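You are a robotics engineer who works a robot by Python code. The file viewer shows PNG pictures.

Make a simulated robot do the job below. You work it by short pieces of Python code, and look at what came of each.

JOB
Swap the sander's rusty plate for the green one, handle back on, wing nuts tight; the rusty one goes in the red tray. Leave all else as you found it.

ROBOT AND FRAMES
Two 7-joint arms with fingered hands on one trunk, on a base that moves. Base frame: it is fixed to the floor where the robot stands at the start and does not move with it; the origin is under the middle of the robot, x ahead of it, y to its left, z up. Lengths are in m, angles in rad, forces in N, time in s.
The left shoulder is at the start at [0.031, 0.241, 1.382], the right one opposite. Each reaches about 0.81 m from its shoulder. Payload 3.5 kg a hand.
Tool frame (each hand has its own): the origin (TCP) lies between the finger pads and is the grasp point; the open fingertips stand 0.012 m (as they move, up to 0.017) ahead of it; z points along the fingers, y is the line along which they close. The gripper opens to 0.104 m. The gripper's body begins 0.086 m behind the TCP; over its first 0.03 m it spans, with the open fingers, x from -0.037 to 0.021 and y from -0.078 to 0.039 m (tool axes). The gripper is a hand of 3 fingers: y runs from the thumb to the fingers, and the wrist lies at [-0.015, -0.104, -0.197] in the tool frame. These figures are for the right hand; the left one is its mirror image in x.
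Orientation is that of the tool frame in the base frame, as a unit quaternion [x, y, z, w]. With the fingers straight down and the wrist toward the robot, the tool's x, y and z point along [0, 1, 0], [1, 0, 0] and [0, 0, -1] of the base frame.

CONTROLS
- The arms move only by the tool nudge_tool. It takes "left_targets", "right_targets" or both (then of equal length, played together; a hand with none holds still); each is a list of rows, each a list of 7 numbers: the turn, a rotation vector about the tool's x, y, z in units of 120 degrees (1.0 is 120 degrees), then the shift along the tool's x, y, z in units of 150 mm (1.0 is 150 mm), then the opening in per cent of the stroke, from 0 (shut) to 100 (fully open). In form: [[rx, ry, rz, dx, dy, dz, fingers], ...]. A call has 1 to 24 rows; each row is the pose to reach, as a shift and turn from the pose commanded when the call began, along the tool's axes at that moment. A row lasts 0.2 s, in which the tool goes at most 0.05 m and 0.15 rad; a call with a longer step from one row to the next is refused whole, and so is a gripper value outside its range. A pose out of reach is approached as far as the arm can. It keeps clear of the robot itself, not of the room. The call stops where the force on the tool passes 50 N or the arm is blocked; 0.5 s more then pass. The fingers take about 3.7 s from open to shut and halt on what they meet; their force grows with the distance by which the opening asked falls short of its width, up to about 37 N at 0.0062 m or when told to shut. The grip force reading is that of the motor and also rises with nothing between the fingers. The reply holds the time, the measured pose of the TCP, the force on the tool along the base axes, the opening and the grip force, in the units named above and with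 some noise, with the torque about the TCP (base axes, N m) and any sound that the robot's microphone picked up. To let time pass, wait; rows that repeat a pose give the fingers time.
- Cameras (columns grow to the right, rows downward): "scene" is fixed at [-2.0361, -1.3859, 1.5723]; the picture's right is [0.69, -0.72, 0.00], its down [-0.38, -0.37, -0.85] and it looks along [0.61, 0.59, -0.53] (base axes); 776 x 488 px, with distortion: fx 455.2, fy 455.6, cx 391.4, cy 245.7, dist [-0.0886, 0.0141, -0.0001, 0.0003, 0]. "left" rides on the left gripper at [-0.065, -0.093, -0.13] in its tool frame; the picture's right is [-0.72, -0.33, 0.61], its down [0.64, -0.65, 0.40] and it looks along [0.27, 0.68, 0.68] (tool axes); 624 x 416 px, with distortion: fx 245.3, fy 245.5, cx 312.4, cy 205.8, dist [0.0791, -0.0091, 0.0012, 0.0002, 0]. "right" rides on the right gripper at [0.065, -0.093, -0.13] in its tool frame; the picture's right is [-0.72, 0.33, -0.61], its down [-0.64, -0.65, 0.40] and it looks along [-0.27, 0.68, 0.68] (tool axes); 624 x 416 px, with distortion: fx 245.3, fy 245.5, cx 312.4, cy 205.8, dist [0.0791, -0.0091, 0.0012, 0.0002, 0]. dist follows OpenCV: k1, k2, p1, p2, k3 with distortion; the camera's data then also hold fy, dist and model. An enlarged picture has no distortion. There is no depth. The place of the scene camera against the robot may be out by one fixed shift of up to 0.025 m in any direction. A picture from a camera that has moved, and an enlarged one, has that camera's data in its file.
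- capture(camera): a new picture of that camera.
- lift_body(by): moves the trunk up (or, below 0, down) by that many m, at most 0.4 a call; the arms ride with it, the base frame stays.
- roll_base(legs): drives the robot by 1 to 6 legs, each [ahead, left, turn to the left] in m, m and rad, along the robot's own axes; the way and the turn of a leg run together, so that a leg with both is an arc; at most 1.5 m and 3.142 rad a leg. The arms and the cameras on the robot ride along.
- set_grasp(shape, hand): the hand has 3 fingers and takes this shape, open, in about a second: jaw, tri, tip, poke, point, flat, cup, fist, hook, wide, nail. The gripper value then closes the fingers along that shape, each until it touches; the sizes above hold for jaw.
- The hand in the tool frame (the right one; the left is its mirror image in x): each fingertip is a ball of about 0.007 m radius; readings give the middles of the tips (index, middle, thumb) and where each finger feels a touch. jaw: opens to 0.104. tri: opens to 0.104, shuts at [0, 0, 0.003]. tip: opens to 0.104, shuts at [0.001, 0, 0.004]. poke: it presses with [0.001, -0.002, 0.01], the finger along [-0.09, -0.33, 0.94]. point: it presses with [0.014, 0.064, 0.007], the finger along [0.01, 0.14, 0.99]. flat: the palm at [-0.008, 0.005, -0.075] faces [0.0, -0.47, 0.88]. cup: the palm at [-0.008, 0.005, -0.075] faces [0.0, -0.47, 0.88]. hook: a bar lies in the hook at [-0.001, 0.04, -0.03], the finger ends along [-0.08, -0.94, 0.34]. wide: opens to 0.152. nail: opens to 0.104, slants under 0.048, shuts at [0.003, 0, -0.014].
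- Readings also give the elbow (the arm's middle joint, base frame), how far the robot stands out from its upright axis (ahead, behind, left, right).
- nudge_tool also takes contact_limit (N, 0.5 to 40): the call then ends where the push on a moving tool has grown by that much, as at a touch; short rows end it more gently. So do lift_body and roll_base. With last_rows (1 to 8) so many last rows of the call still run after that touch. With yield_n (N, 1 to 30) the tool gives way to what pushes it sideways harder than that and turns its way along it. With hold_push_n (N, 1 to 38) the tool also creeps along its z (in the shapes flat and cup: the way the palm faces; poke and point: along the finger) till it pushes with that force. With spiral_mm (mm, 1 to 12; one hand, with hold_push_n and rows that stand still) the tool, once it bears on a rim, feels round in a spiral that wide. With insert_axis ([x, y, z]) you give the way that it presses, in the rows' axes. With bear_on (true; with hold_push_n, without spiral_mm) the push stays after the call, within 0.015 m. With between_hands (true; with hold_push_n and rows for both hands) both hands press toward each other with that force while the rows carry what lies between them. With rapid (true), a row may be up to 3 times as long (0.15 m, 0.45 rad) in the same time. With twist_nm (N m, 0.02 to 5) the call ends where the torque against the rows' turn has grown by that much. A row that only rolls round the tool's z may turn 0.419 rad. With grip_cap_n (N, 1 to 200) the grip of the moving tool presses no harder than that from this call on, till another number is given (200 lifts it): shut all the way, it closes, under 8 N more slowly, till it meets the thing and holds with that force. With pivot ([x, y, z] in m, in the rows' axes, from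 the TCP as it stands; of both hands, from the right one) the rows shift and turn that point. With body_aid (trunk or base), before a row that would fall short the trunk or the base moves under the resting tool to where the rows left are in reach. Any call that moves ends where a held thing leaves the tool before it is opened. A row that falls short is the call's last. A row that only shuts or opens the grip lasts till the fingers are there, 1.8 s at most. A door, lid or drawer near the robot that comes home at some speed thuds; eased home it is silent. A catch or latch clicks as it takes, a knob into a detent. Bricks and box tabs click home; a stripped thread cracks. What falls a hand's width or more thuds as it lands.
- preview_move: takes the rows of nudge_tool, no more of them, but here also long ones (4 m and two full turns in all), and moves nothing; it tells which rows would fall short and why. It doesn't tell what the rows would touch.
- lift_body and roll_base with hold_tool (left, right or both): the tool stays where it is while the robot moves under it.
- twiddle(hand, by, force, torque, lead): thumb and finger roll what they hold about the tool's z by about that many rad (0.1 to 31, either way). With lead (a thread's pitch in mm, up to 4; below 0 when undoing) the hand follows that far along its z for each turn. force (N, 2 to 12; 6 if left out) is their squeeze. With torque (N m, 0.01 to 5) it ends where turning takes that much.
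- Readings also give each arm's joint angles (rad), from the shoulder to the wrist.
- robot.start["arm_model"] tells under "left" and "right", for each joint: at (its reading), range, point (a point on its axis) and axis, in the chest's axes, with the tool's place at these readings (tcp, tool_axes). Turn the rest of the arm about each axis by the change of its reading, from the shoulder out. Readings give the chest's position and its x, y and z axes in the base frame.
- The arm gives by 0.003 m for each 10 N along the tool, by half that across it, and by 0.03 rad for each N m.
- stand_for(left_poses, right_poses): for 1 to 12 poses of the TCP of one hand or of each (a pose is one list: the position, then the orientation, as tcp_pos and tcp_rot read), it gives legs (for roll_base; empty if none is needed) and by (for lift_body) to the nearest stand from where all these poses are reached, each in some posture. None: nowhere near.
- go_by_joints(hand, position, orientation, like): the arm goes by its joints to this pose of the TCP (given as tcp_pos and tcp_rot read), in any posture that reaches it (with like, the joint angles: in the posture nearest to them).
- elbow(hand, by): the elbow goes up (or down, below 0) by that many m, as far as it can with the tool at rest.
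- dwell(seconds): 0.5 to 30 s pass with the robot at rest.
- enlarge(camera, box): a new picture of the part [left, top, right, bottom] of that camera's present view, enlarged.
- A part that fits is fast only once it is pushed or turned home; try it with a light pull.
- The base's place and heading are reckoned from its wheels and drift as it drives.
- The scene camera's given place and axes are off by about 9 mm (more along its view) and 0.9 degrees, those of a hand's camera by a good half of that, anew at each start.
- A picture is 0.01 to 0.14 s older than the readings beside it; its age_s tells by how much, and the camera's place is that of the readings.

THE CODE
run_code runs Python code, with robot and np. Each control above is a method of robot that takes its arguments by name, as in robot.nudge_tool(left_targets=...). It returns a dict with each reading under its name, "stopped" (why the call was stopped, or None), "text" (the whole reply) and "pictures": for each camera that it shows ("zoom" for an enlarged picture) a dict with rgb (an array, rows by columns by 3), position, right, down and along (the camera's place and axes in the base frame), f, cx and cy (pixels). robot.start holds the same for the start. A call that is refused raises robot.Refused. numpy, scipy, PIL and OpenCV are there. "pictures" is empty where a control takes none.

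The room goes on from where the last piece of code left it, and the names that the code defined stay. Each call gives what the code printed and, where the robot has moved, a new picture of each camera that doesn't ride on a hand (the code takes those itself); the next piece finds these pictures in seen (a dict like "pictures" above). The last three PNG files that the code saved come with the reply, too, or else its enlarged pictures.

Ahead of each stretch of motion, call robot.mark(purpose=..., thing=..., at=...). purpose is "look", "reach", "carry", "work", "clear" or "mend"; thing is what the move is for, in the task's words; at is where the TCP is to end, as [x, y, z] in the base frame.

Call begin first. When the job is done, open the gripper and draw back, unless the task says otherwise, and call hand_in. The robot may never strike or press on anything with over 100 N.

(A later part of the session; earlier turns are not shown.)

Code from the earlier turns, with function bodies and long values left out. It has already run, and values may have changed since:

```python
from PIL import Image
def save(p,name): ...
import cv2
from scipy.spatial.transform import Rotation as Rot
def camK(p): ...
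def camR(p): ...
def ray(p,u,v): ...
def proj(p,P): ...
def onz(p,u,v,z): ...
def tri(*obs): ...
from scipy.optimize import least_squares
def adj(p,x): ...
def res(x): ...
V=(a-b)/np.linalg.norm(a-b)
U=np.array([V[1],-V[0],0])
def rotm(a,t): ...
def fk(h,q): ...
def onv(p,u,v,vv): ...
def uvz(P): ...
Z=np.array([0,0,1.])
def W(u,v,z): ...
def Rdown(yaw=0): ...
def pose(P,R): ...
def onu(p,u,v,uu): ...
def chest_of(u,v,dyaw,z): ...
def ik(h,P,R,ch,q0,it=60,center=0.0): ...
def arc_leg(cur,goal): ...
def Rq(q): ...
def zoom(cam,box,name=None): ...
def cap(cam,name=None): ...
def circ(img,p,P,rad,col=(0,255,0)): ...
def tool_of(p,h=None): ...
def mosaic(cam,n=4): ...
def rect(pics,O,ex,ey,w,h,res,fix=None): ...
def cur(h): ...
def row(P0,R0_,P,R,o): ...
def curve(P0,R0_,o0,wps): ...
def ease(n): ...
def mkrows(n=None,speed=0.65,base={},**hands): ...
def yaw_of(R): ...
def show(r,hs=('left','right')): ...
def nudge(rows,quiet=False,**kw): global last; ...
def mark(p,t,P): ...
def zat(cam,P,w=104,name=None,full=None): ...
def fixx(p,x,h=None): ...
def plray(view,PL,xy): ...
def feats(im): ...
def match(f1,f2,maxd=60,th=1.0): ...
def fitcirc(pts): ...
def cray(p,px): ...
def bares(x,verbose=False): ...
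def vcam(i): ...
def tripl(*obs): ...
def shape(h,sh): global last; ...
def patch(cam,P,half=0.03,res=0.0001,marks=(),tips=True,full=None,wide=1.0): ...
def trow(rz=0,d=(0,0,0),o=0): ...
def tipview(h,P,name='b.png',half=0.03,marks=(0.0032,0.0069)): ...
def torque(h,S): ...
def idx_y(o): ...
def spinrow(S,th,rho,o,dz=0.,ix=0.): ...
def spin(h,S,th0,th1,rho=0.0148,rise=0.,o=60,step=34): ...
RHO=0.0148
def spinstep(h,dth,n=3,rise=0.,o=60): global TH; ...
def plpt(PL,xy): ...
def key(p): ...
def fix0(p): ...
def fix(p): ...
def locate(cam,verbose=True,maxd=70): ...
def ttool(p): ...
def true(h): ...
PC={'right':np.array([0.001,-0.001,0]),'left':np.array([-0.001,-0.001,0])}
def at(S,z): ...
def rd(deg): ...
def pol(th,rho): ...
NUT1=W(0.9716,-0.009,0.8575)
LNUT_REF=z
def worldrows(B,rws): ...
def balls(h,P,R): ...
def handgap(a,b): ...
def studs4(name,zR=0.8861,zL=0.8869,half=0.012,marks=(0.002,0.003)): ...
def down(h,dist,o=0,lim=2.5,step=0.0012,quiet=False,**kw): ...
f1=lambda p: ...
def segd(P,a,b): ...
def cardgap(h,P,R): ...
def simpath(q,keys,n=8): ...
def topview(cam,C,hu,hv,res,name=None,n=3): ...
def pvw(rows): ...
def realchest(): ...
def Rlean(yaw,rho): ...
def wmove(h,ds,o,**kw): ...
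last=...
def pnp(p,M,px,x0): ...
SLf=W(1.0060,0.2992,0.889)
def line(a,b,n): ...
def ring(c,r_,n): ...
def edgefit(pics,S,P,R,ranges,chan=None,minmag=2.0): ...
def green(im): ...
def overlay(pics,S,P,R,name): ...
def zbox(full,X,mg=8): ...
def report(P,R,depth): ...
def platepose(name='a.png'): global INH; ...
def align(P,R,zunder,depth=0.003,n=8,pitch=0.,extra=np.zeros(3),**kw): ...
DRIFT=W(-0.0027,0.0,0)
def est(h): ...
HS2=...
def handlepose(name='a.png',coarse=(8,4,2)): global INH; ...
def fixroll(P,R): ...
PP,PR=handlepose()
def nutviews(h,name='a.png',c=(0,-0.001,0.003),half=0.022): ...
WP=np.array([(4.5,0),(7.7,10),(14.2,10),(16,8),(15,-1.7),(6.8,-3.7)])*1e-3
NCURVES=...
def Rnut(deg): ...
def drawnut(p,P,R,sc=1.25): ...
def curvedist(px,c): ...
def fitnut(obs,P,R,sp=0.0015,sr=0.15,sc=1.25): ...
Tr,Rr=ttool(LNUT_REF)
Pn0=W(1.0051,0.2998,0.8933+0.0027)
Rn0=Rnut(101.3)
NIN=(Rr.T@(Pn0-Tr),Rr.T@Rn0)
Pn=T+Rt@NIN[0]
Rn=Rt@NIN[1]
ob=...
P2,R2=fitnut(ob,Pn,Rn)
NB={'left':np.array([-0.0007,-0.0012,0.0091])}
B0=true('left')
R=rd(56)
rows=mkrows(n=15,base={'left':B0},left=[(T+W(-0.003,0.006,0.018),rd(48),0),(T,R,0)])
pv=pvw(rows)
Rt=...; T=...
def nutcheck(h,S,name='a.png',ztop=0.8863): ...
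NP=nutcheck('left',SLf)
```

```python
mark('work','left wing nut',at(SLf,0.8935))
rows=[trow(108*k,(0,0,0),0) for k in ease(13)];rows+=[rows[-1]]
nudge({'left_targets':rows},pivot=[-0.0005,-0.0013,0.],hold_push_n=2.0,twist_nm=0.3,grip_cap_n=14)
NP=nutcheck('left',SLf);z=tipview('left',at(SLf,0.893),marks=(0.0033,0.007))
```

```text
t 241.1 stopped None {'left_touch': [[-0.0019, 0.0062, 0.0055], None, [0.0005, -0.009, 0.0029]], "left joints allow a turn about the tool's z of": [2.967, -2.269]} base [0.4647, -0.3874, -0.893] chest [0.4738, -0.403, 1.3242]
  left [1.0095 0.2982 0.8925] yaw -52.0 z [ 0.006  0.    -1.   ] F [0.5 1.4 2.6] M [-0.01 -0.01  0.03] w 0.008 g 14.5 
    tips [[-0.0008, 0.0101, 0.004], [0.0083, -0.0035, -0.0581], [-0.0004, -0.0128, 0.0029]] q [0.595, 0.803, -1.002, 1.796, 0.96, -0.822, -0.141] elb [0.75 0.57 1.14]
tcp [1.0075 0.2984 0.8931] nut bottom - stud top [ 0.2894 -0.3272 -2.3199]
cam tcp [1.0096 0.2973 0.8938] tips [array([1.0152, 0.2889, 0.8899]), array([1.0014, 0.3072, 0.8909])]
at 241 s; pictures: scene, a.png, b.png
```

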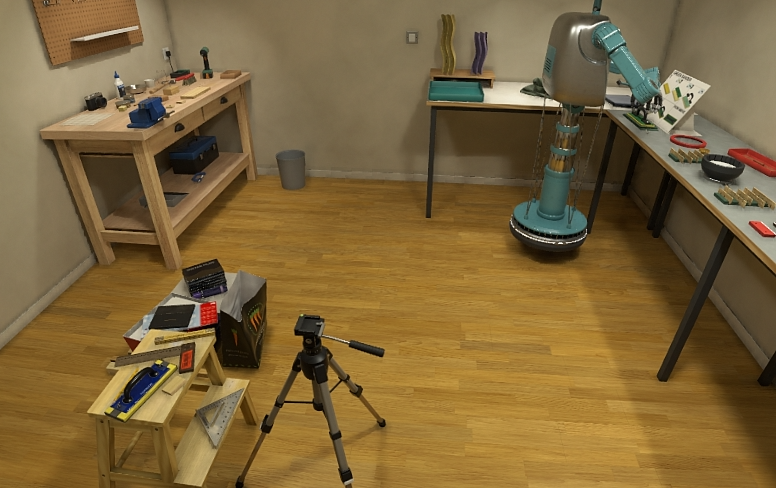

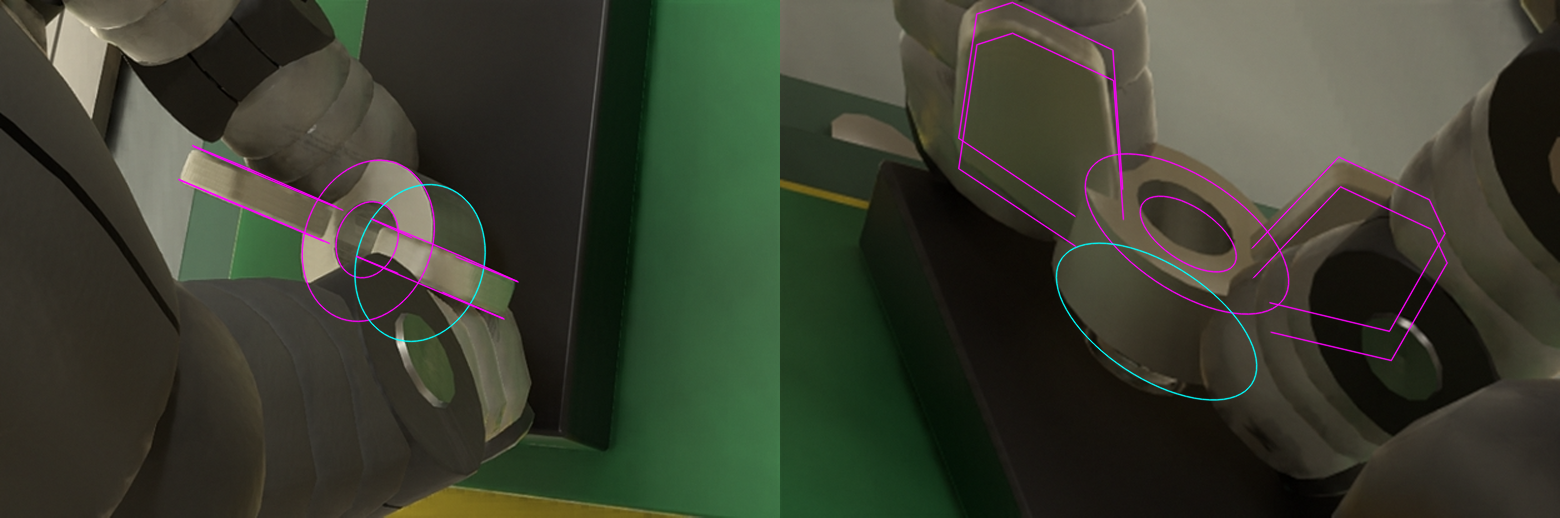

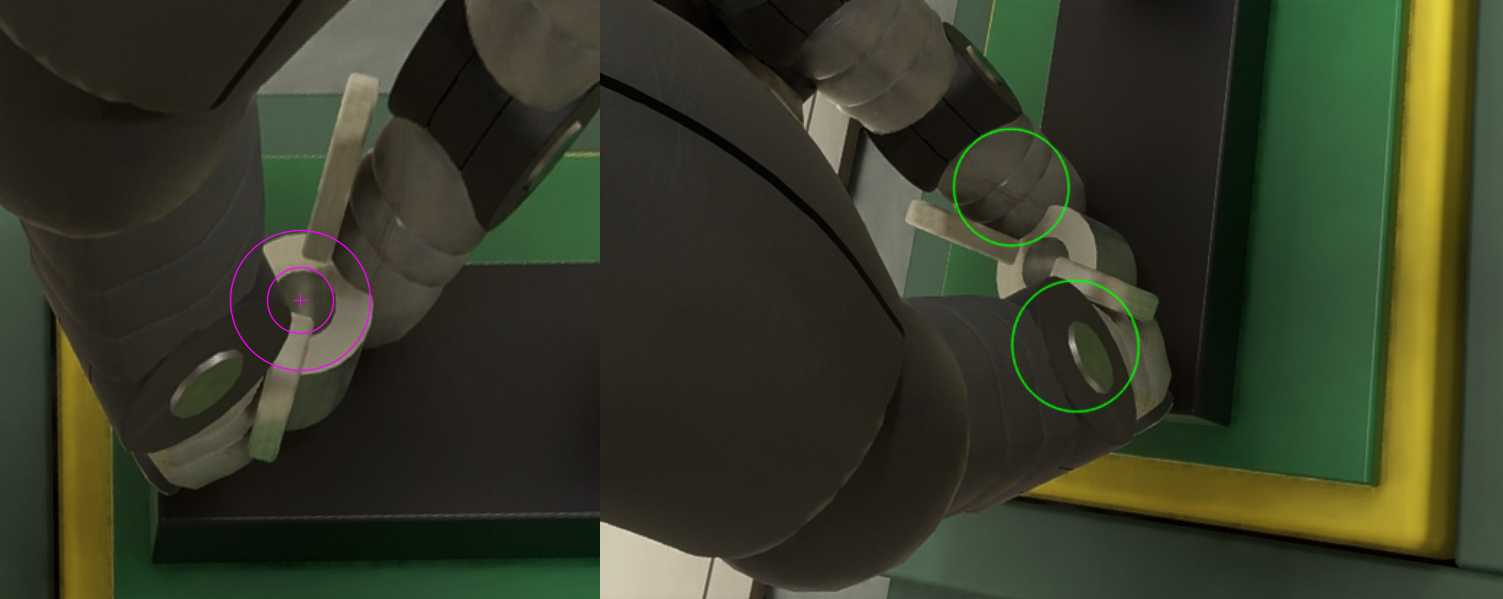

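```python
nudge({'left_targets':[trow(0,(0,0,-d),0) for d in (0.0012,0.0025,0.0025,0.0025,0.0025)]})
NP=nutcheck('left',SLf)
```

```text
t 242.1 stopped None {'left_mean force': [0.33, -0.21, -2.69], 'left_touch': [[-0.0011, 0.0063, 0.004], None, [0.0008, -0.0078, 0.003]], 'right_mean force': [0.07, -0.51, 0.08], "left joints allow a turn about the tool's z of": [2.967, -2.269]} base [0.4646, -0.3874, -0.893] chest [0.4739, -0.4035, 1.3241]
  left [1.0086 0.2993 0.8956] yaw -51.7 z [ 0.006  0.003 -1.   ] F [ 0.3  0.  -3.1] M [-0.01 -0.02 -0.01] w 0.008 g 14.0 
    tips [[-0.0008, 0.0101, 0.004], [0.0083, -0.0035, -0.0581], [-0.0004, -0.0128, 0.0029]] q [0.595, 0.805, -1.0, 1.801, 0.958, -0.827, -0.134] elb [0.75 0.57 1.14]
tcp [1.0071 0.2984 0.8941] nut bottom - stud top [-0.1722 -0.2497 -1.3311]
at 242 s; pictures: scene, a.png
```

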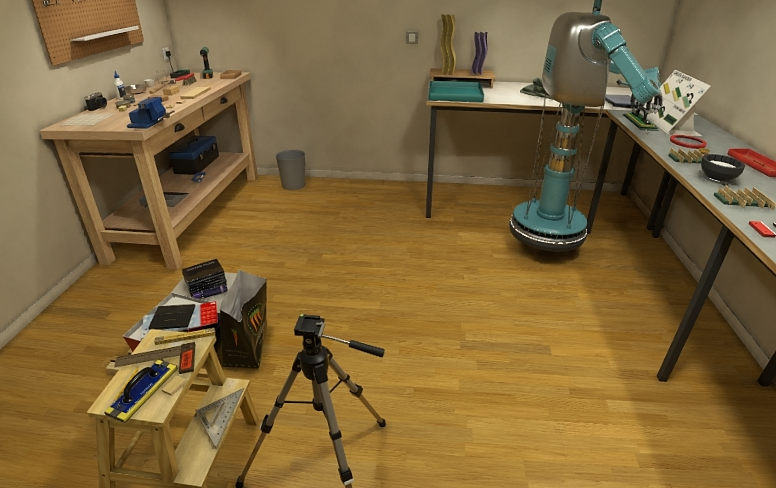

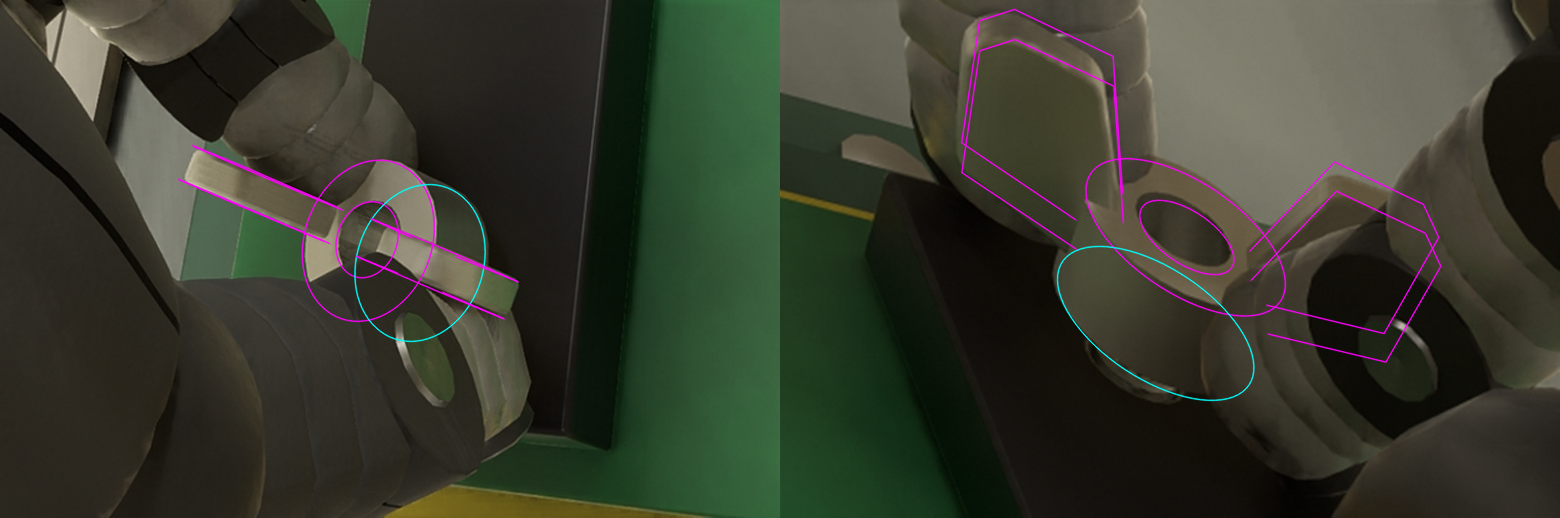

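```python
nudge({'left_targets':[trow(0,(0,0,0),35)]},quiet=True)
B0=true('left');y0=np.degrees(yaw_of(B0[1]));z0=B0[0][2];rows=[]
for k in ease(8):
    o=35+25*min(1,1.3*k);R=rd(y0*(1-k));iy=np.interp(o,[35,60],[0.024,0.039]);rho=0.024-(0.024-RHO)*k**3
    rows.append(row(*B0,at(SLf,z0+(0.8985-z0)*k)+pol(y0+(-80-y0)*k,rho)-R@[0,iy,0],R,o))
mark('work','left wing nut',at(SLf,0.8957)+pol(-70,RHO)-0.039*U)
nudge({'left_targets':rows})
locate('left');z=tipview('left',at(SLf,0.893),marks=(0.0033,0.007))
```

```text
t 245.6 stopped None {"left joints allow a turn about the tool's z of": [4.189, -1.222]} base [0.4647, -0.3874, -0.893] chest [0.4738, -0.4033, 1.3242]
  left [0.9709 0.2851 0.8985] yaw -0.2 z [-0.001 -0.004 -1.   ] F [ 0.1  0.3 -0.4] M [-0.03 -0.03 -0.02] w 0.0608 g 0.0 
    tips [[-0.0003, 0.0379, 0.004], [0.0091, -0.0032, -0.0464], [0.0007, -0.0384, 0.0028]] q [0.237, 0.56, -0.805, 2.093, 0.023, -1.37, 0.918] elb [0.69 0.51 1.07]
left n 187 cor [-0.0011 -0.0021  0.0017] [-0.0019 -0.0003 -0.0003] sd 0.0009 true tcp [0.9694 0.2844 0.8988] yaw -0.16 z [-0.0015 -0.003  -1.    ] read [0.9709 0.2851 0.8985]
cam tcp [0.9711 0.2844 0.8988] tips [array([1.009 , 0.2839, 0.8947]), array([0.9327, 0.2853, 0.8961])]
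at 246 s; pictures: scene, b.png
```

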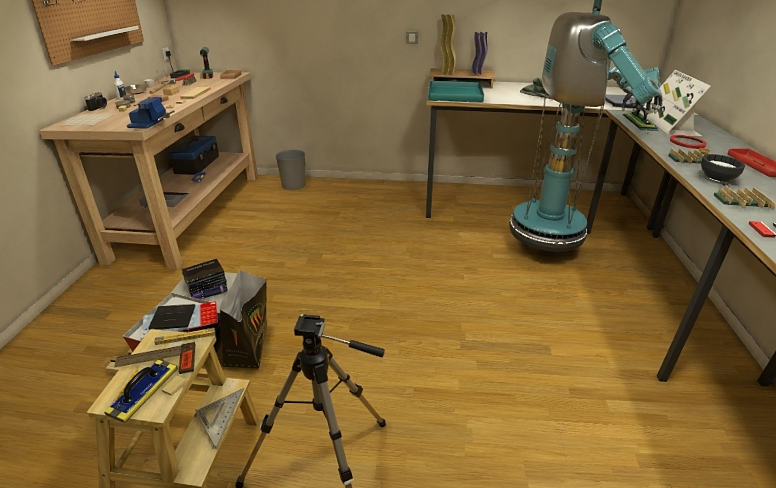

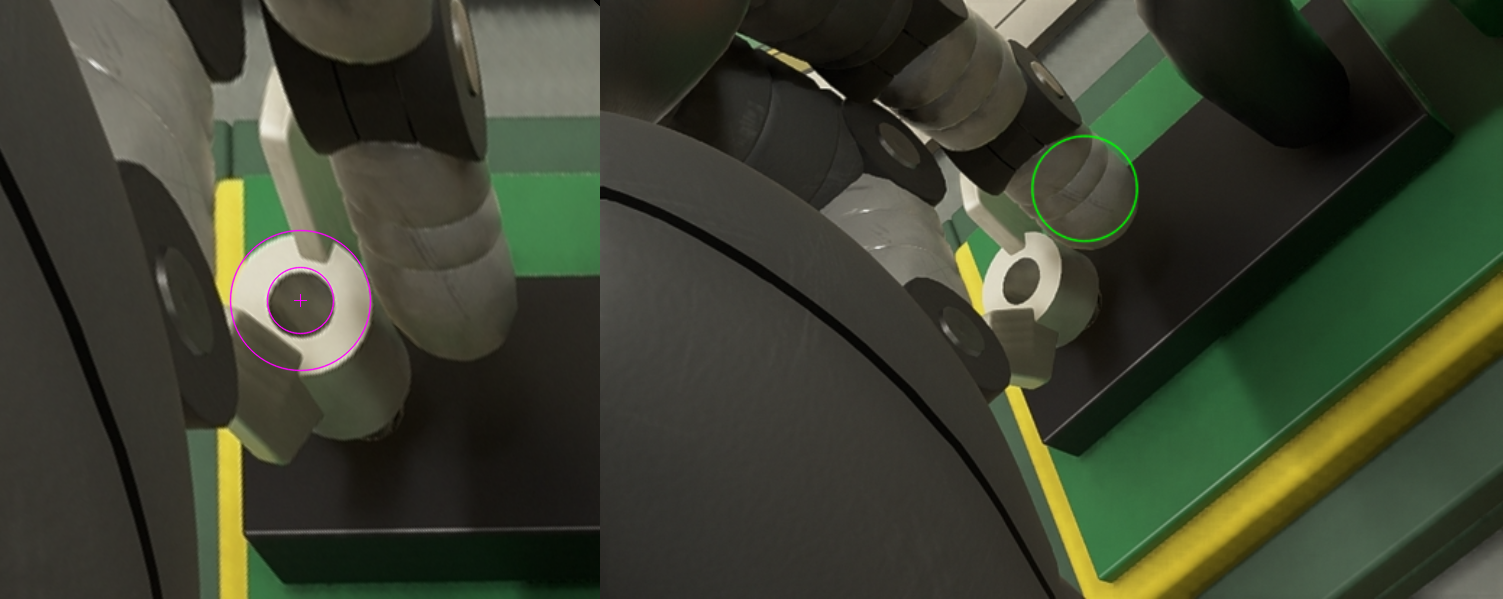

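```python
TH=-80.
spinstep('left',-640,n=20,rise=-0.0012)
locate('left');ims=[patch('left',at(SLf,0.8914),half=0.025,res=0.0001,marks=(0.0033,0.007))[0]]
if 'left_touch' in last and last['stopped'] is None:
    spinstep('left',-705,n=22,rise=-0.0017)
locate('left');ims.append(patch('left',at(SLf,0.8894),half=0.025,res=0.0001,marks=(0.0033,0.007))[0])
locate('right');ims.append(patch('right',at(SLf,0.8894),half=0.025,res=0.0001,marks=(0.0033,0.007))[0])
Image.fromarray(np.hstack(ims)).save('a.png')
```

```text
-720.0 [0.0013 0.0427 0.004 ] 0.003 [ 0.7  1.9 -0.9] {'left_touch': [[-0.0039, 0.0413, 0.0025], None, None]}
left n 159 cor [-0.      0.0001  0.0014] [-0.0026 -0.0005 -0.0005] sd 0.0012 true tcp [0.9814 0.3005 0.8975] yaw -0.14 z [-0.0014 -0.0012 -1.    ] read [0.9835 0.3019 0.8975]
-1425.0 [0.0015 0.0427 0.0027] 0.0031 [-0.5  1.5 -1. ] {'left_touch': [[-0.0048, 0.0413, -0.0001], None, None]}
left n 153 cor [ 0.0001 -0.0009  0.0018] [-0.0027 -0.0011 -0.0001] sd 0.0016 true tcp [0.9805 0.3039 0.8952] yaw -0.14 z [-0.0029 -0.0005 -1.    ] read [0.9828 0.3044 0.8947]
right n 364 cor [-0.0018 -0.0005  0.0021] [-0.0033 -0.0007 -0.0005] sd 0.0004 true tcp [0.9856 0.0482 0.9552] yaw 34.94 z [ 0.0022  0.0016 -1.    ] read [0.9877 0.0495 0.9557]
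at 256 s; pictures: scene, a.png
```

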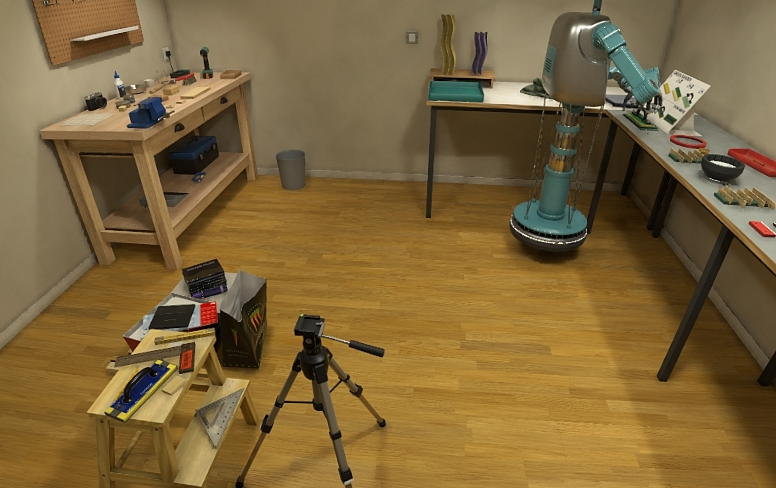

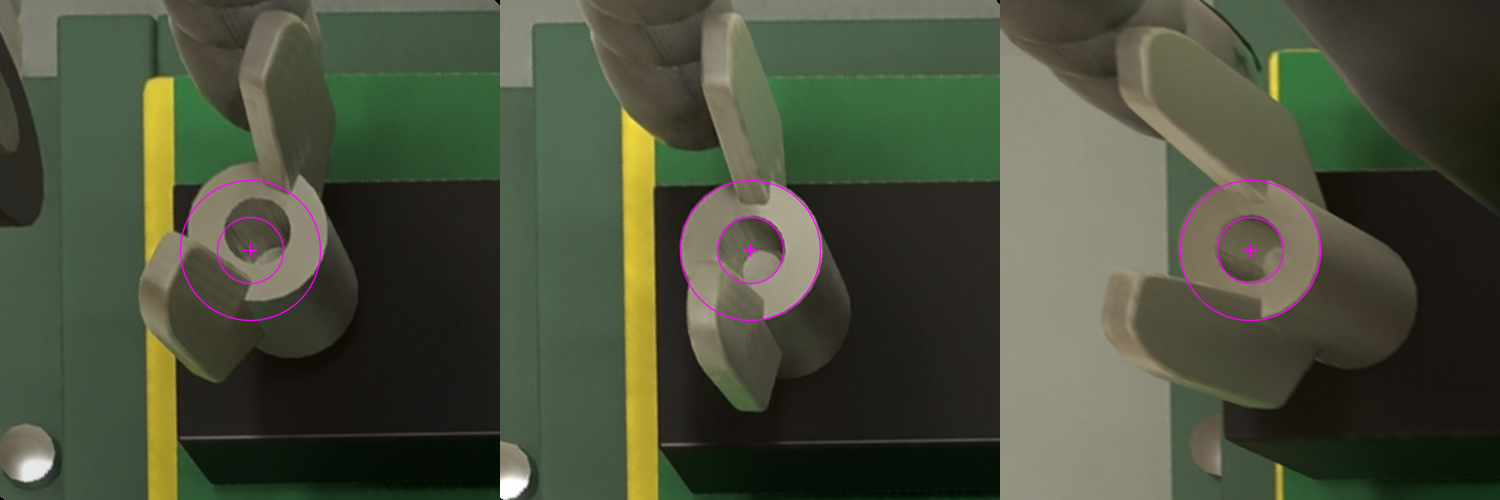

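```python
spinstep('left',-72,n=3,rise=0.0003);ims=[]
for k in range(4):
    spinstep('left',-11,n=2);ims.append(patch('left',at(SLf,0.8892)-DRIFT,half=0.025,res=0.000125)[0][:399,:399])
    if np.linalg.norm(last['left_force'][:2])>7: break
Image.fromarray(np.hstack(ims)).save('a.png')
```

```text
-1497.0 [-0.0013  0.0397  0.0037] 0.0013 [ 1.4  1.2 -1.1] {'left_touch': [[-0.0017, 0.0338, 0.0042], None, None]}
-1508.0 [-0.0001  0.0389  0.0045] 0.0011 [2.4 0.8 0. ] {'left_touch': [[0.0005, 0.0335, 0.004], None, None]}
-1519.0 [-0.0001  0.0383  0.0032] 0.0017 [2.6 0.9 0.1] {'left_touch': [[0.0005, 0.0331, 0.0039], None, None]}
-1530.0 [0.001  0.0394 0.0049] 0.0012 [4.1 1.7 1.4] {'left_touch': [[0.0022, 0.0347, 0.0051], None, None]}
-1541.0 [0.0008 0.0377 0.0042] 0.0024 [ 4.  -0.3 -1.9] {'left_touch': [[0.0018, 0.0329, 0.0038], None, None]}
at 260 s; pictures: scene, a.png
```

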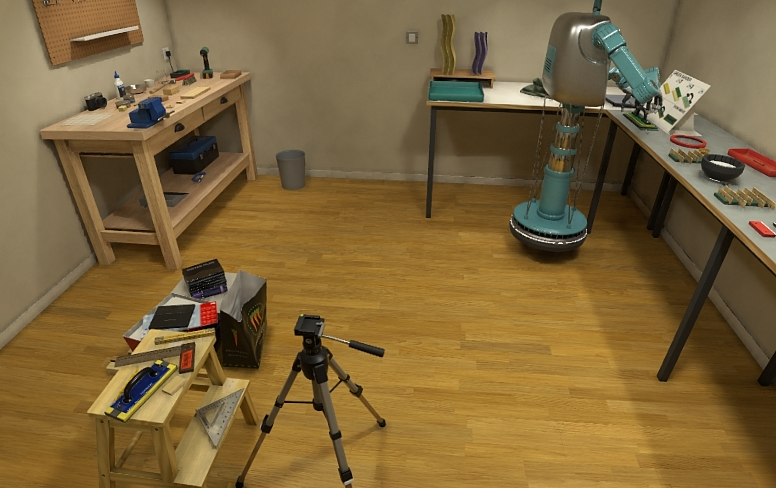

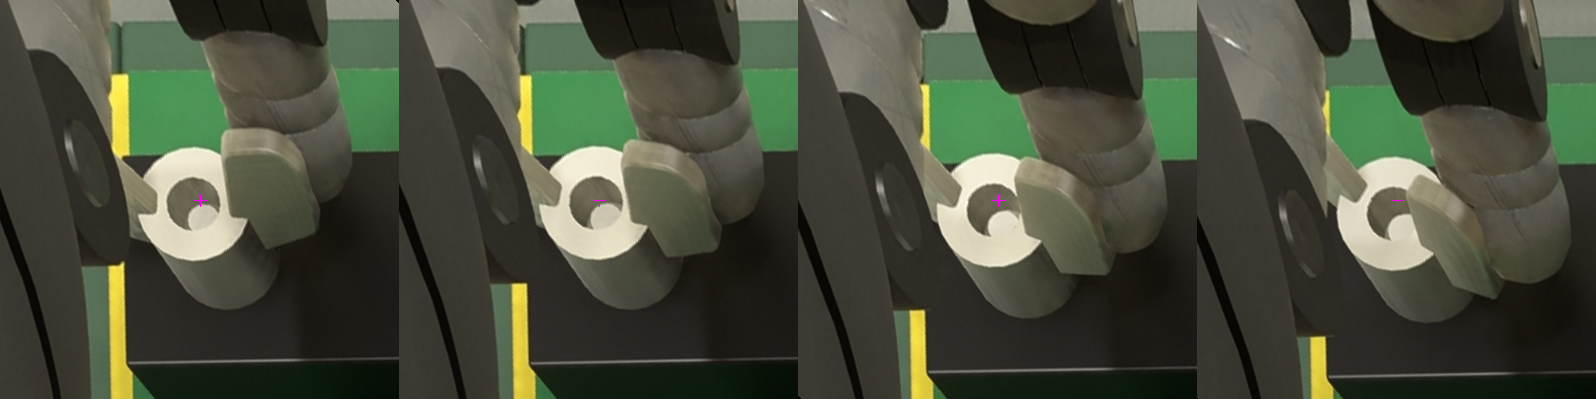

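```python
ims=[]
for k in range(4):
    spinstep('left',-10,n=2);ims.append(patch('left',at(SLf,0.8892)-DRIFT,half=0.025,res=0.000125)[0][:399,:399])
    if np.linalg.norm(last['left_force'][:2])>8: break
Image.fromarray(np.hstack(ims)).save('a.png')
locate('right');im,zr=patch('right',at(SLf,0.8891),half=0.025,res=0.0001,marks=(0.0033,0.007));Image.fromarray(np.hstack([im[:499],cv2.resize(zr['rgb'],(752,499))])).save('b.png')
```

```text
-1551.0 [0.0008 0.0377 0.0042] 0.0024 [ 5.  -0.4 -0.7] {'left_touch': [[0.0028, 0.0343, 0.0041], None, None]}
-1561.0 [0.0004 0.0384 0.0037] 0.0016 [ 4.1 -1.2 -0.2] {'left_touch': [[0.0023, 0.0351, 0.0046], None, None]}
-1571.0 [0.     0.0404 0.005 ] 0.0004 [ 5.7 -2.4  0.4] {'left_touch': [[0.0036, 0.0361, 0.0047], None, None]}
-1581.0 [-0.0011  0.039   0.0042] 0.0015 [ 5.8 -3.3 -1.3] {'left_touch': [[0.0021, 0.0359, 0.0042], None, None]}
right n 368 cor [-0.002  -0.0012  0.0004] [-0.0033 -0.0001 -0.0001] sd 0.0004 true tcp [0.9862 0.0478 0.9548] yaw 34.95 z [ 0.0018  0.0022 -1.    ] read [0.9883 0.049  0.9553]
at 263 s; pictures: scene, a.png, b.png
```

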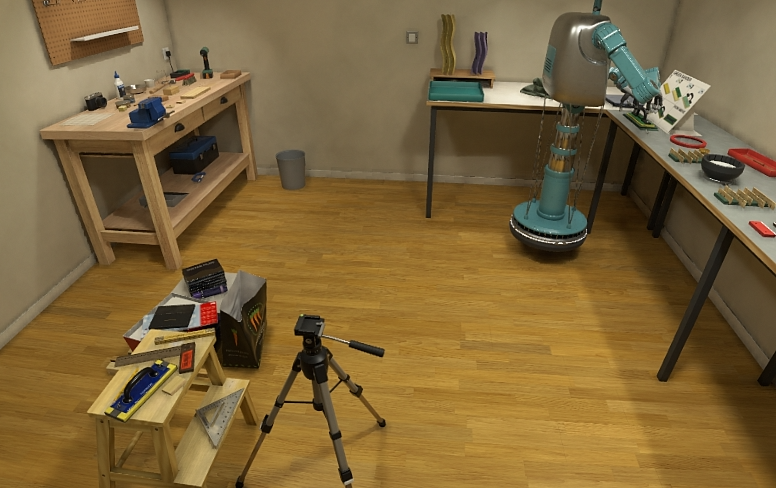

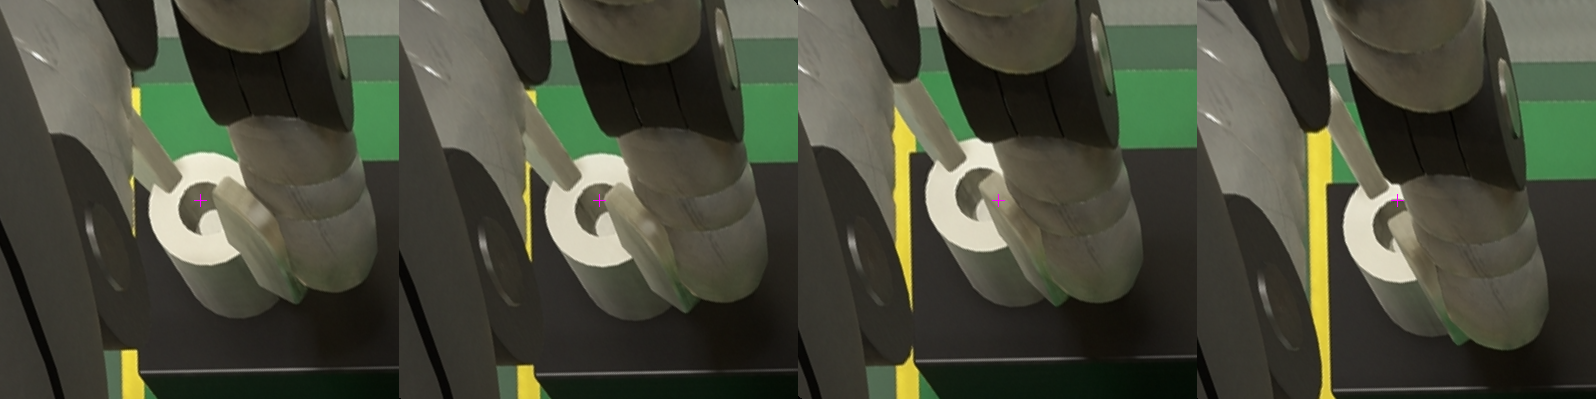

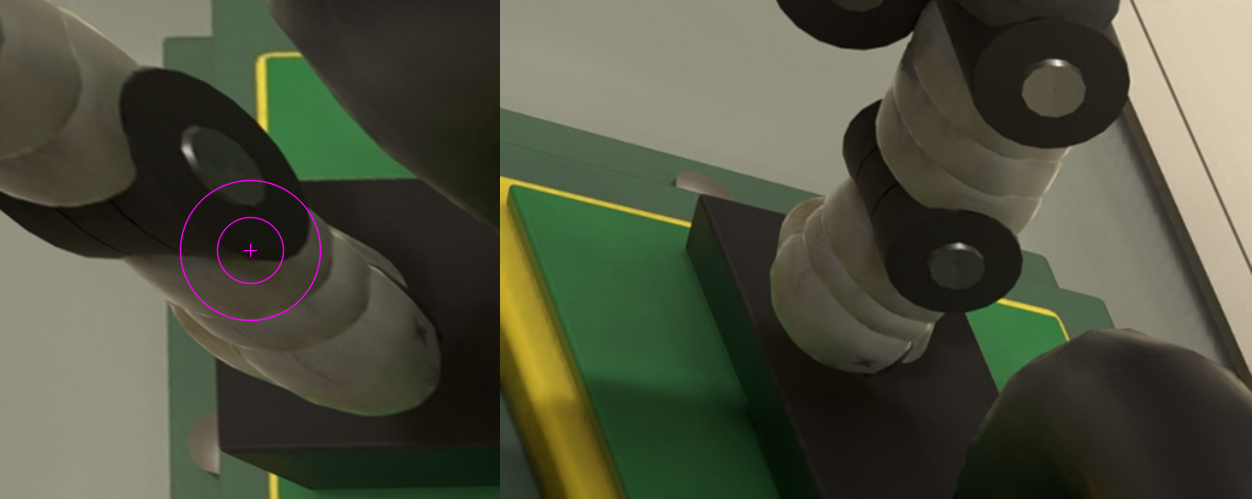

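```python
def ftorque(h,S):
    T,R=est(h);c=T+R@np.array(last[h+'_touch'][0]) if h+'_touch' in last and last[h+'_touch'][0] else T+R@np.array(last[h+'_fingertips'][0])
    return float(np.cross(c-S,last.get(h+'_mean force',last[h+'_force']))[2]),float(np.linalg.norm((c-S)[:2]))
ims=[];print(ftorque('left',SLf))
for k in range(4):
    spinstep('left',-15,n=2);tq=ftorque('left',SLf);print('   torque',tq,last['text'][-60:] if 'sound' in last['text'] else '')
    ims.append(np.vstack([patch(c,at(SLf,0.8892)-DRIFT,half=0.025,res=0.000125)[0][:399,:399] for c in('left','right')]))
    if np.linalg.norm(last['left_force'][:2])>13 or 'left_touch' not in last: break
Image.fromarray(np.hstack(ims)).save('a.png')
```

```text
(0.09448789529292197, 0.016229617310551264)
-1596.0 [-0.0001  0.039   0.0038] 0.001 [ 7.  -5.  -0.4] {'left_touch': [[0.0032, 0.0375, 0.0044], None, None]}
   torque (0.11106169864428043, 0.015253376542276282) 
-1611.0 [-0.001   0.038   0.0044] 0.0022 [ 6.3 -8.4  0.1] {'left_touch': [[0.0045, 0.0367, 0.0044], None, None]}
   torque (0.1475399443891458, 0.01634775907006354) 
-1626.0 [-0.0009  0.0381  0.0039] 0.0021 [  7.6 -11.1  -0.6] {'left_touch': [[0.0048, 0.0379, 0.0061], None, None]}
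   torque (0.1677533241672824, 0.014763400354939572)
at 265 s; pictures: scene, a.png
```

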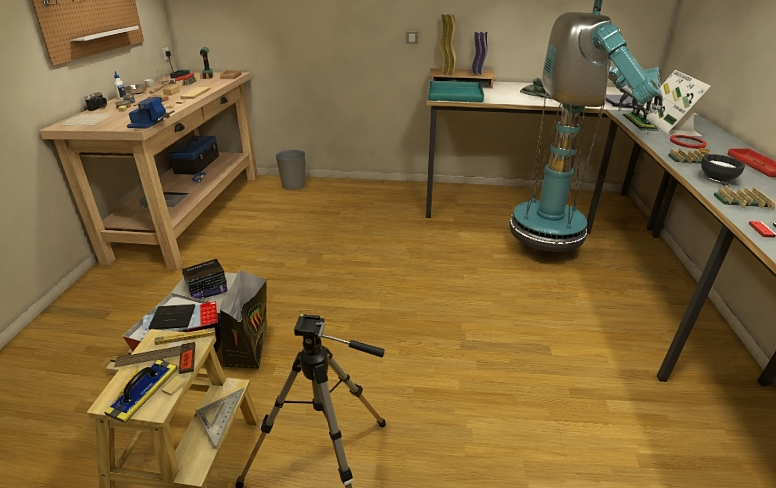

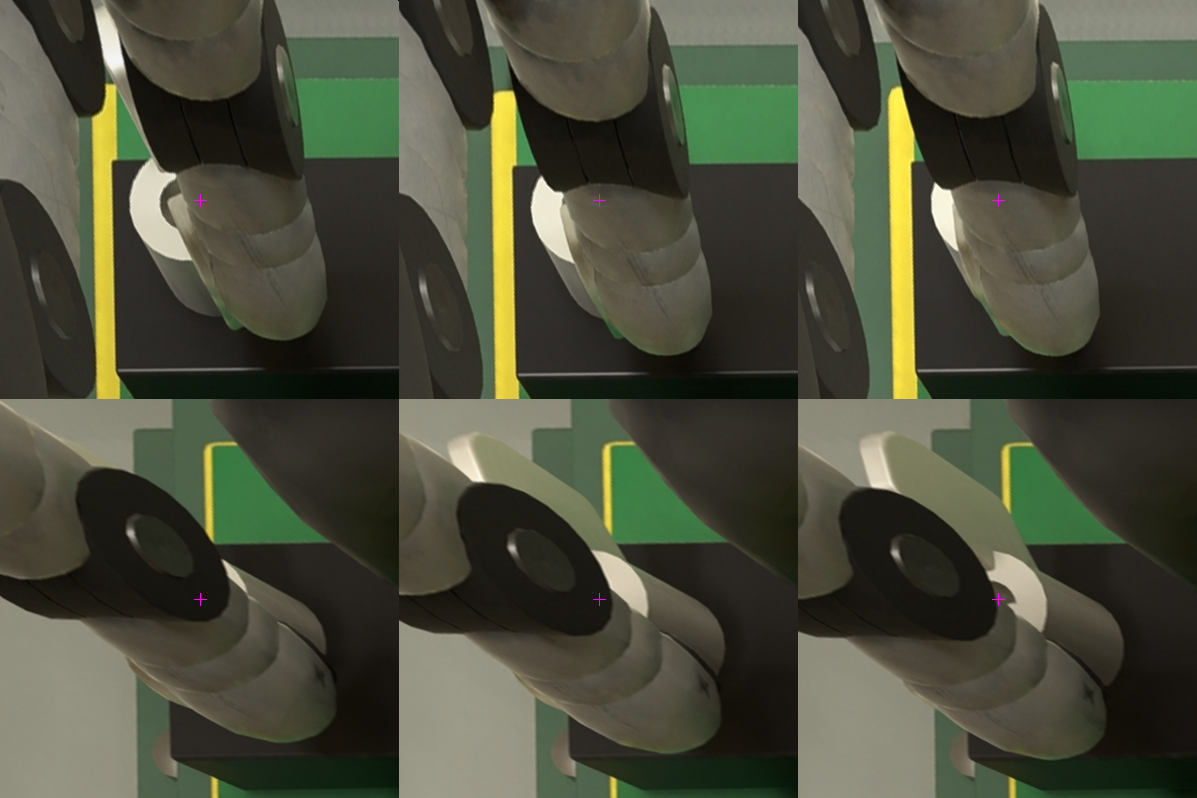

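```python
def wingview(c,S,deg,zz):
    f=locate(c,False);C=at(S,zz);p=zbox(f,[C+0.02*d for d in(U,-U,V,-V,0.6*Z,-0.6*Z)],1);return drawnut(p,C,Rnut(deg))
ims=[wingview('right',SLf,3,0.889)]
spinstep('left',-16,n=2);print(ftorque('left',SLf));ims.append(wingview('right',SLf,3,0.889))
Image.fromarray(np.hstack(ims)).save('a.png');print(last['text'][-400:])
```

```text
-1642.0 [-0.0009  0.0375  0.0045] 0.0027 [  5.2 -13.5  -0.8] {'left_touch': [[0.0034, 0.0388, 0.0074], None, None]}
(0.1845315680707207, 0.013795159554534902)
, 2.107, 0.485, -1.203, 0.653]
right_elbow: [0.2644, -0.7991, 1.1233]
left joints allow a turn about the tool's z of: [4.363, -1.222]
trunk travel left (down, up): [-0.419, 0.336]
robot x, y, heading: [0.4646, -0.3874, -0.893]
stands out: [0.46, 0.24, 0.478, 0.481]
chest position: [0.4725, -0.4035, 1.3244]
chest axes: [[0.6284, -0.7761, -0.0531], [0.7772, 0.6292, 0.0013], [0.0324, -0.042, 0.9986]]
at 266 s; pictures: scene, a.png
```

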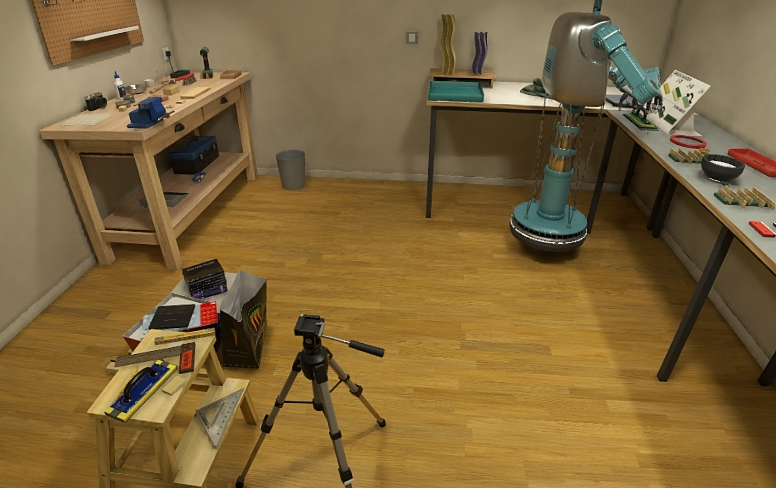

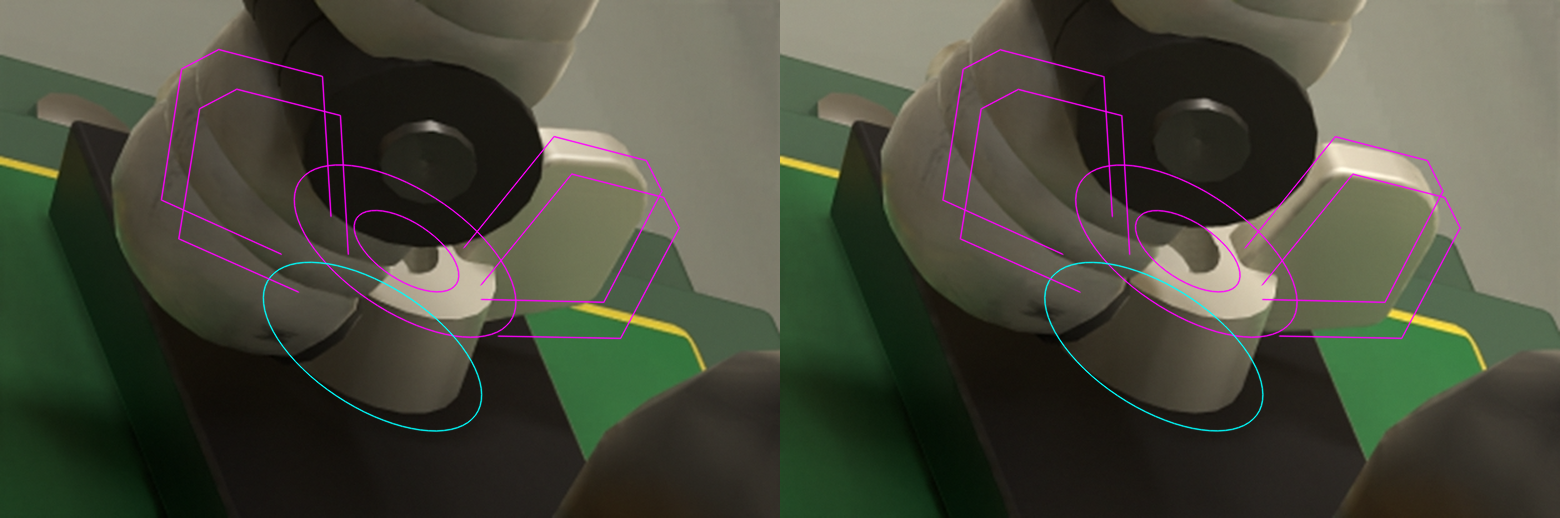

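```python
P,R=cur('left');print(uvz(P))
LOBS=(W(0.98,0.375,0.96),rd(-20))
mark('clear','left wing nut',LOBS[0])
rows=mkrows(n=14,left=[(P-0.013*V,R,60),(P-0.015*V+0.008*Z,R,60),(P-0.012*V+0.03*Z,R,60),(*LOBS,60)])
for r in rows['left_targets']: print(uvz(R@np.array(r[3:6])*0.15))
print(pvw(rows))
```

```text
[0.956  0.2974 0.8958]
[-0.     -0.0058 -0.    ]
[ 0.     -0.0132  0.0001]
[-0.     -0.0148  0.0129]
[-0.     -0.013   0.0261]
[ 0.0002 -0.0103  0.0338]
[ 0.001  -0.0057  0.04  ]
[0.0025 0.0007 0.0458]
[0.0046 0.0089 0.0509]
[0.0073 0.019  0.0553]
[0.0106 0.0308 0.059 ]
[0.0144 0.0442 0.0617]
[0.0187 0.0592 0.0635]
[0.0222 0.0715 0.0641]
[0.024  0.0776 0.0642]
every row is in reach
at 266 s; pictures: scene
```

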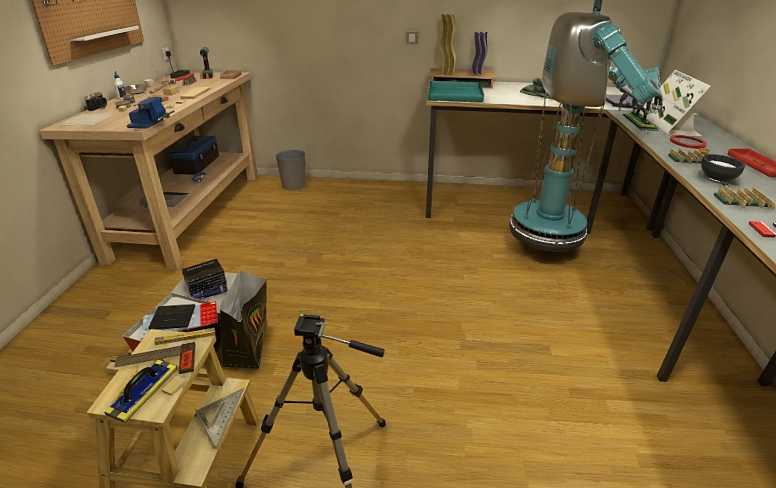

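```python
nudge(rows)
mark('reach','right wing nut',at(NUT1,0.862))
shape('right','tip')
locate('left');locate('right')
a=wingview('left',SLf,0,0.889);b=wingview('right',NUT1,107,0.8575)
Image.fromarray(np.hstack([cv2.resize(a,(780,518)),cv2.resize(b,(780,518))])).save('a.png')
cap('right','b.png');print(last['right_fingertips'])
```

```text
t 268.9 stopped None {"left joints allow a turn about the tool's z of": [3.665, -1.222]} base [0.4647, -0.3874, -0.893] chest [0.4733, -0.402, 1.3238]
  left [0.9771 0.383  0.9607] yaw -18.5 z [ 0.001  0.011 -1.   ] F [-0.8  0.1  0.1] M [-0.02 -0.04  0.  ] w 0.0613 g 0.0 
    tips [[-0.0002, 0.0381, 0.0039], [0.0091, -0.0032, -0.0464], [0.0007, -0.0384, 0.0028]] q [0.269, 1.016, -0.618, 2.206, 0.588, -1.077, 0.576] elb [0.68 0.62 1.16]
t 269.8 stopped None {} base [0.4647, -0.3874, -0.893] chest [0.4732, -0.402, 1.3238]
  right [0.9883 0.0501 0.9561] yaw 34.8 z [ 0.     0.002 -1.   ] F [-0.1 -0.6 -0.2] M [-0.01  0.01 -0.02] w 0.1041 g 0.0 
    tips [[0.0004, 0.058, 0.0024], [-0.009, -0.0038, -0.0437], [-0.0008, -0.0593, 0.0026]] q [0.675, 0.674, -1.105, 2.107, 0.483, -1.203, 0.653] elb [ 0.8  -0.27  1.13]
left n 354 cor [-0.0002 -0.0004  0.0009] [-0.0015 -0.0005 -0.0001] sd 0.0006 true tcp [0.9754 0.3823 0.9616] yaw -18.48 z [ 0.0008  0.0092 -1.    ] read [0.9769 0.3829 0.9606]
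right n 372 cor [-0.0017 -0.0013  0.0033] [-0.0029 -0.0006 -0.0009] sd 0.0004 true tcp [0.9857 0.0481 0.9551] yaw 34.95 z [ 0.0025  0.0019 -1.    ] read [0.9883 0.0501 0.9561]
[[0.0004, 0.058, 0.0024], [-0.009, -0.0038, -0.0437], [-0.0008, -0.0593, 0.0026]]
at 270 s; pictures: scene, a.png, b.png
```

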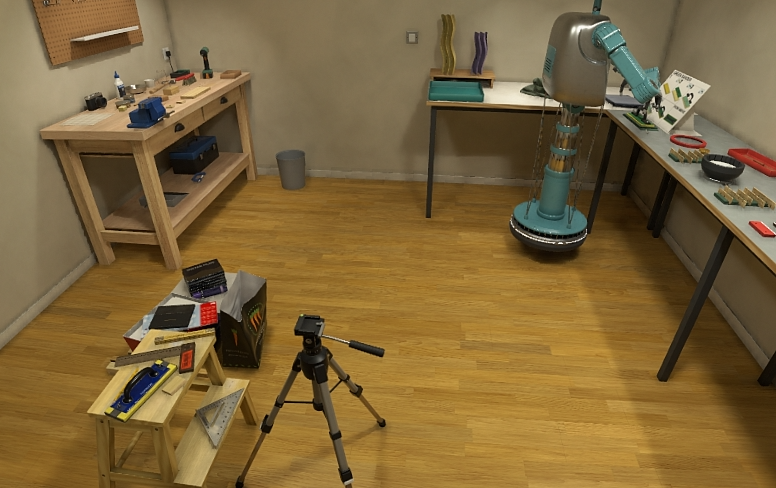

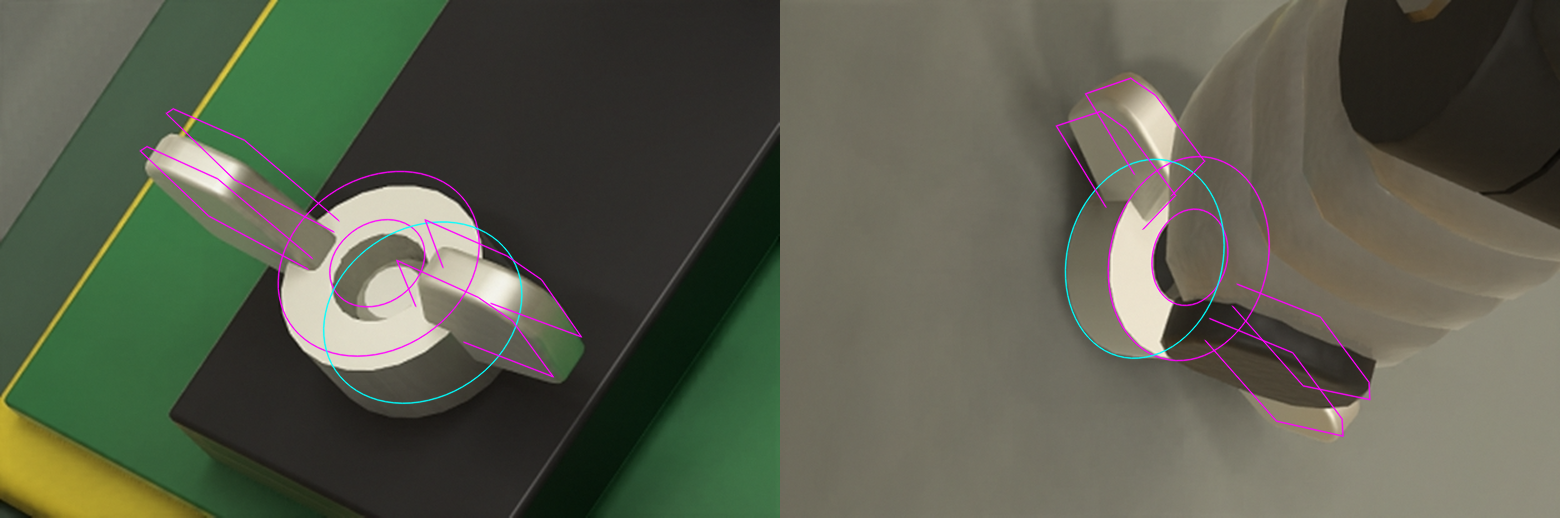

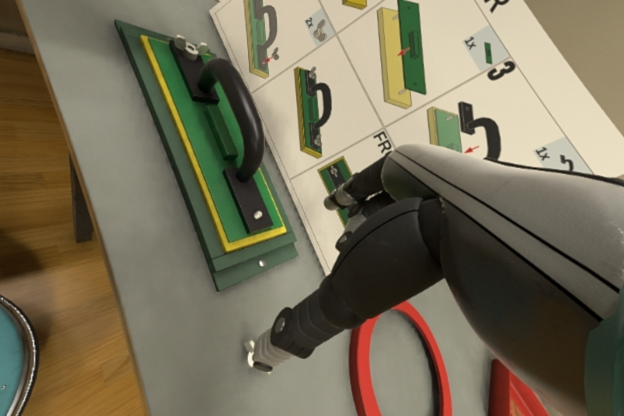

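```python
b={'right':true('right')}
Rg=rd(17);G=at(NUT1,0.886)-Rg@PC['right']
rows=mkrows(n=12,base=b,right=[(G+0.02*Z+0.004*V,Rg,34),(G,Rg,25)])
print(pvw(rows));nudge(rows)
NP=nutviews('right',c=(0,0,0.015),half=0.03)
T,Rt=true('right');print(uvz(T),uvz(T+Rt@PC['right']-NUT1),uvz(Rt[:,2]))
Image.fromarray(np.hstack([drawnut(p,NUT1,Rnut(107)) for p in NP])).save('a.png')
```

```text
every row is in reach
t 272.8 stopped None {"right joints allow a turn about the tool's z of": [1.571, -4.014]} base [0.4647, -0.3874, -0.893] chest [0.4732, -0.402, 1.3238]
  right [ 0.9742 -0.0092  0.8859] yaw 17.1 z [ 0.     0.002 -1.   ] F [-0.2  0.4 -0.2] M [ 0.04 -0.   -0.01] w 0.0266 g 0.2 
    tips [[0.0003, 0.0165, 0.0027], [-0.0084, -0.0042, -0.0486], [0.0016, -0.0182, 0.0017]] q [0.438, 0.745, -1.068, 2.059, 0.182, -1.14, 0.932] elb [ 0.74 -0.29  1.11]
[ 0.9724 -0.0093  0.8854] [-0.0005  0.0004  0.0279] [ 0.0014 -0.0006 -1.    ]
at 273 s; pictures: scene, a.png
```

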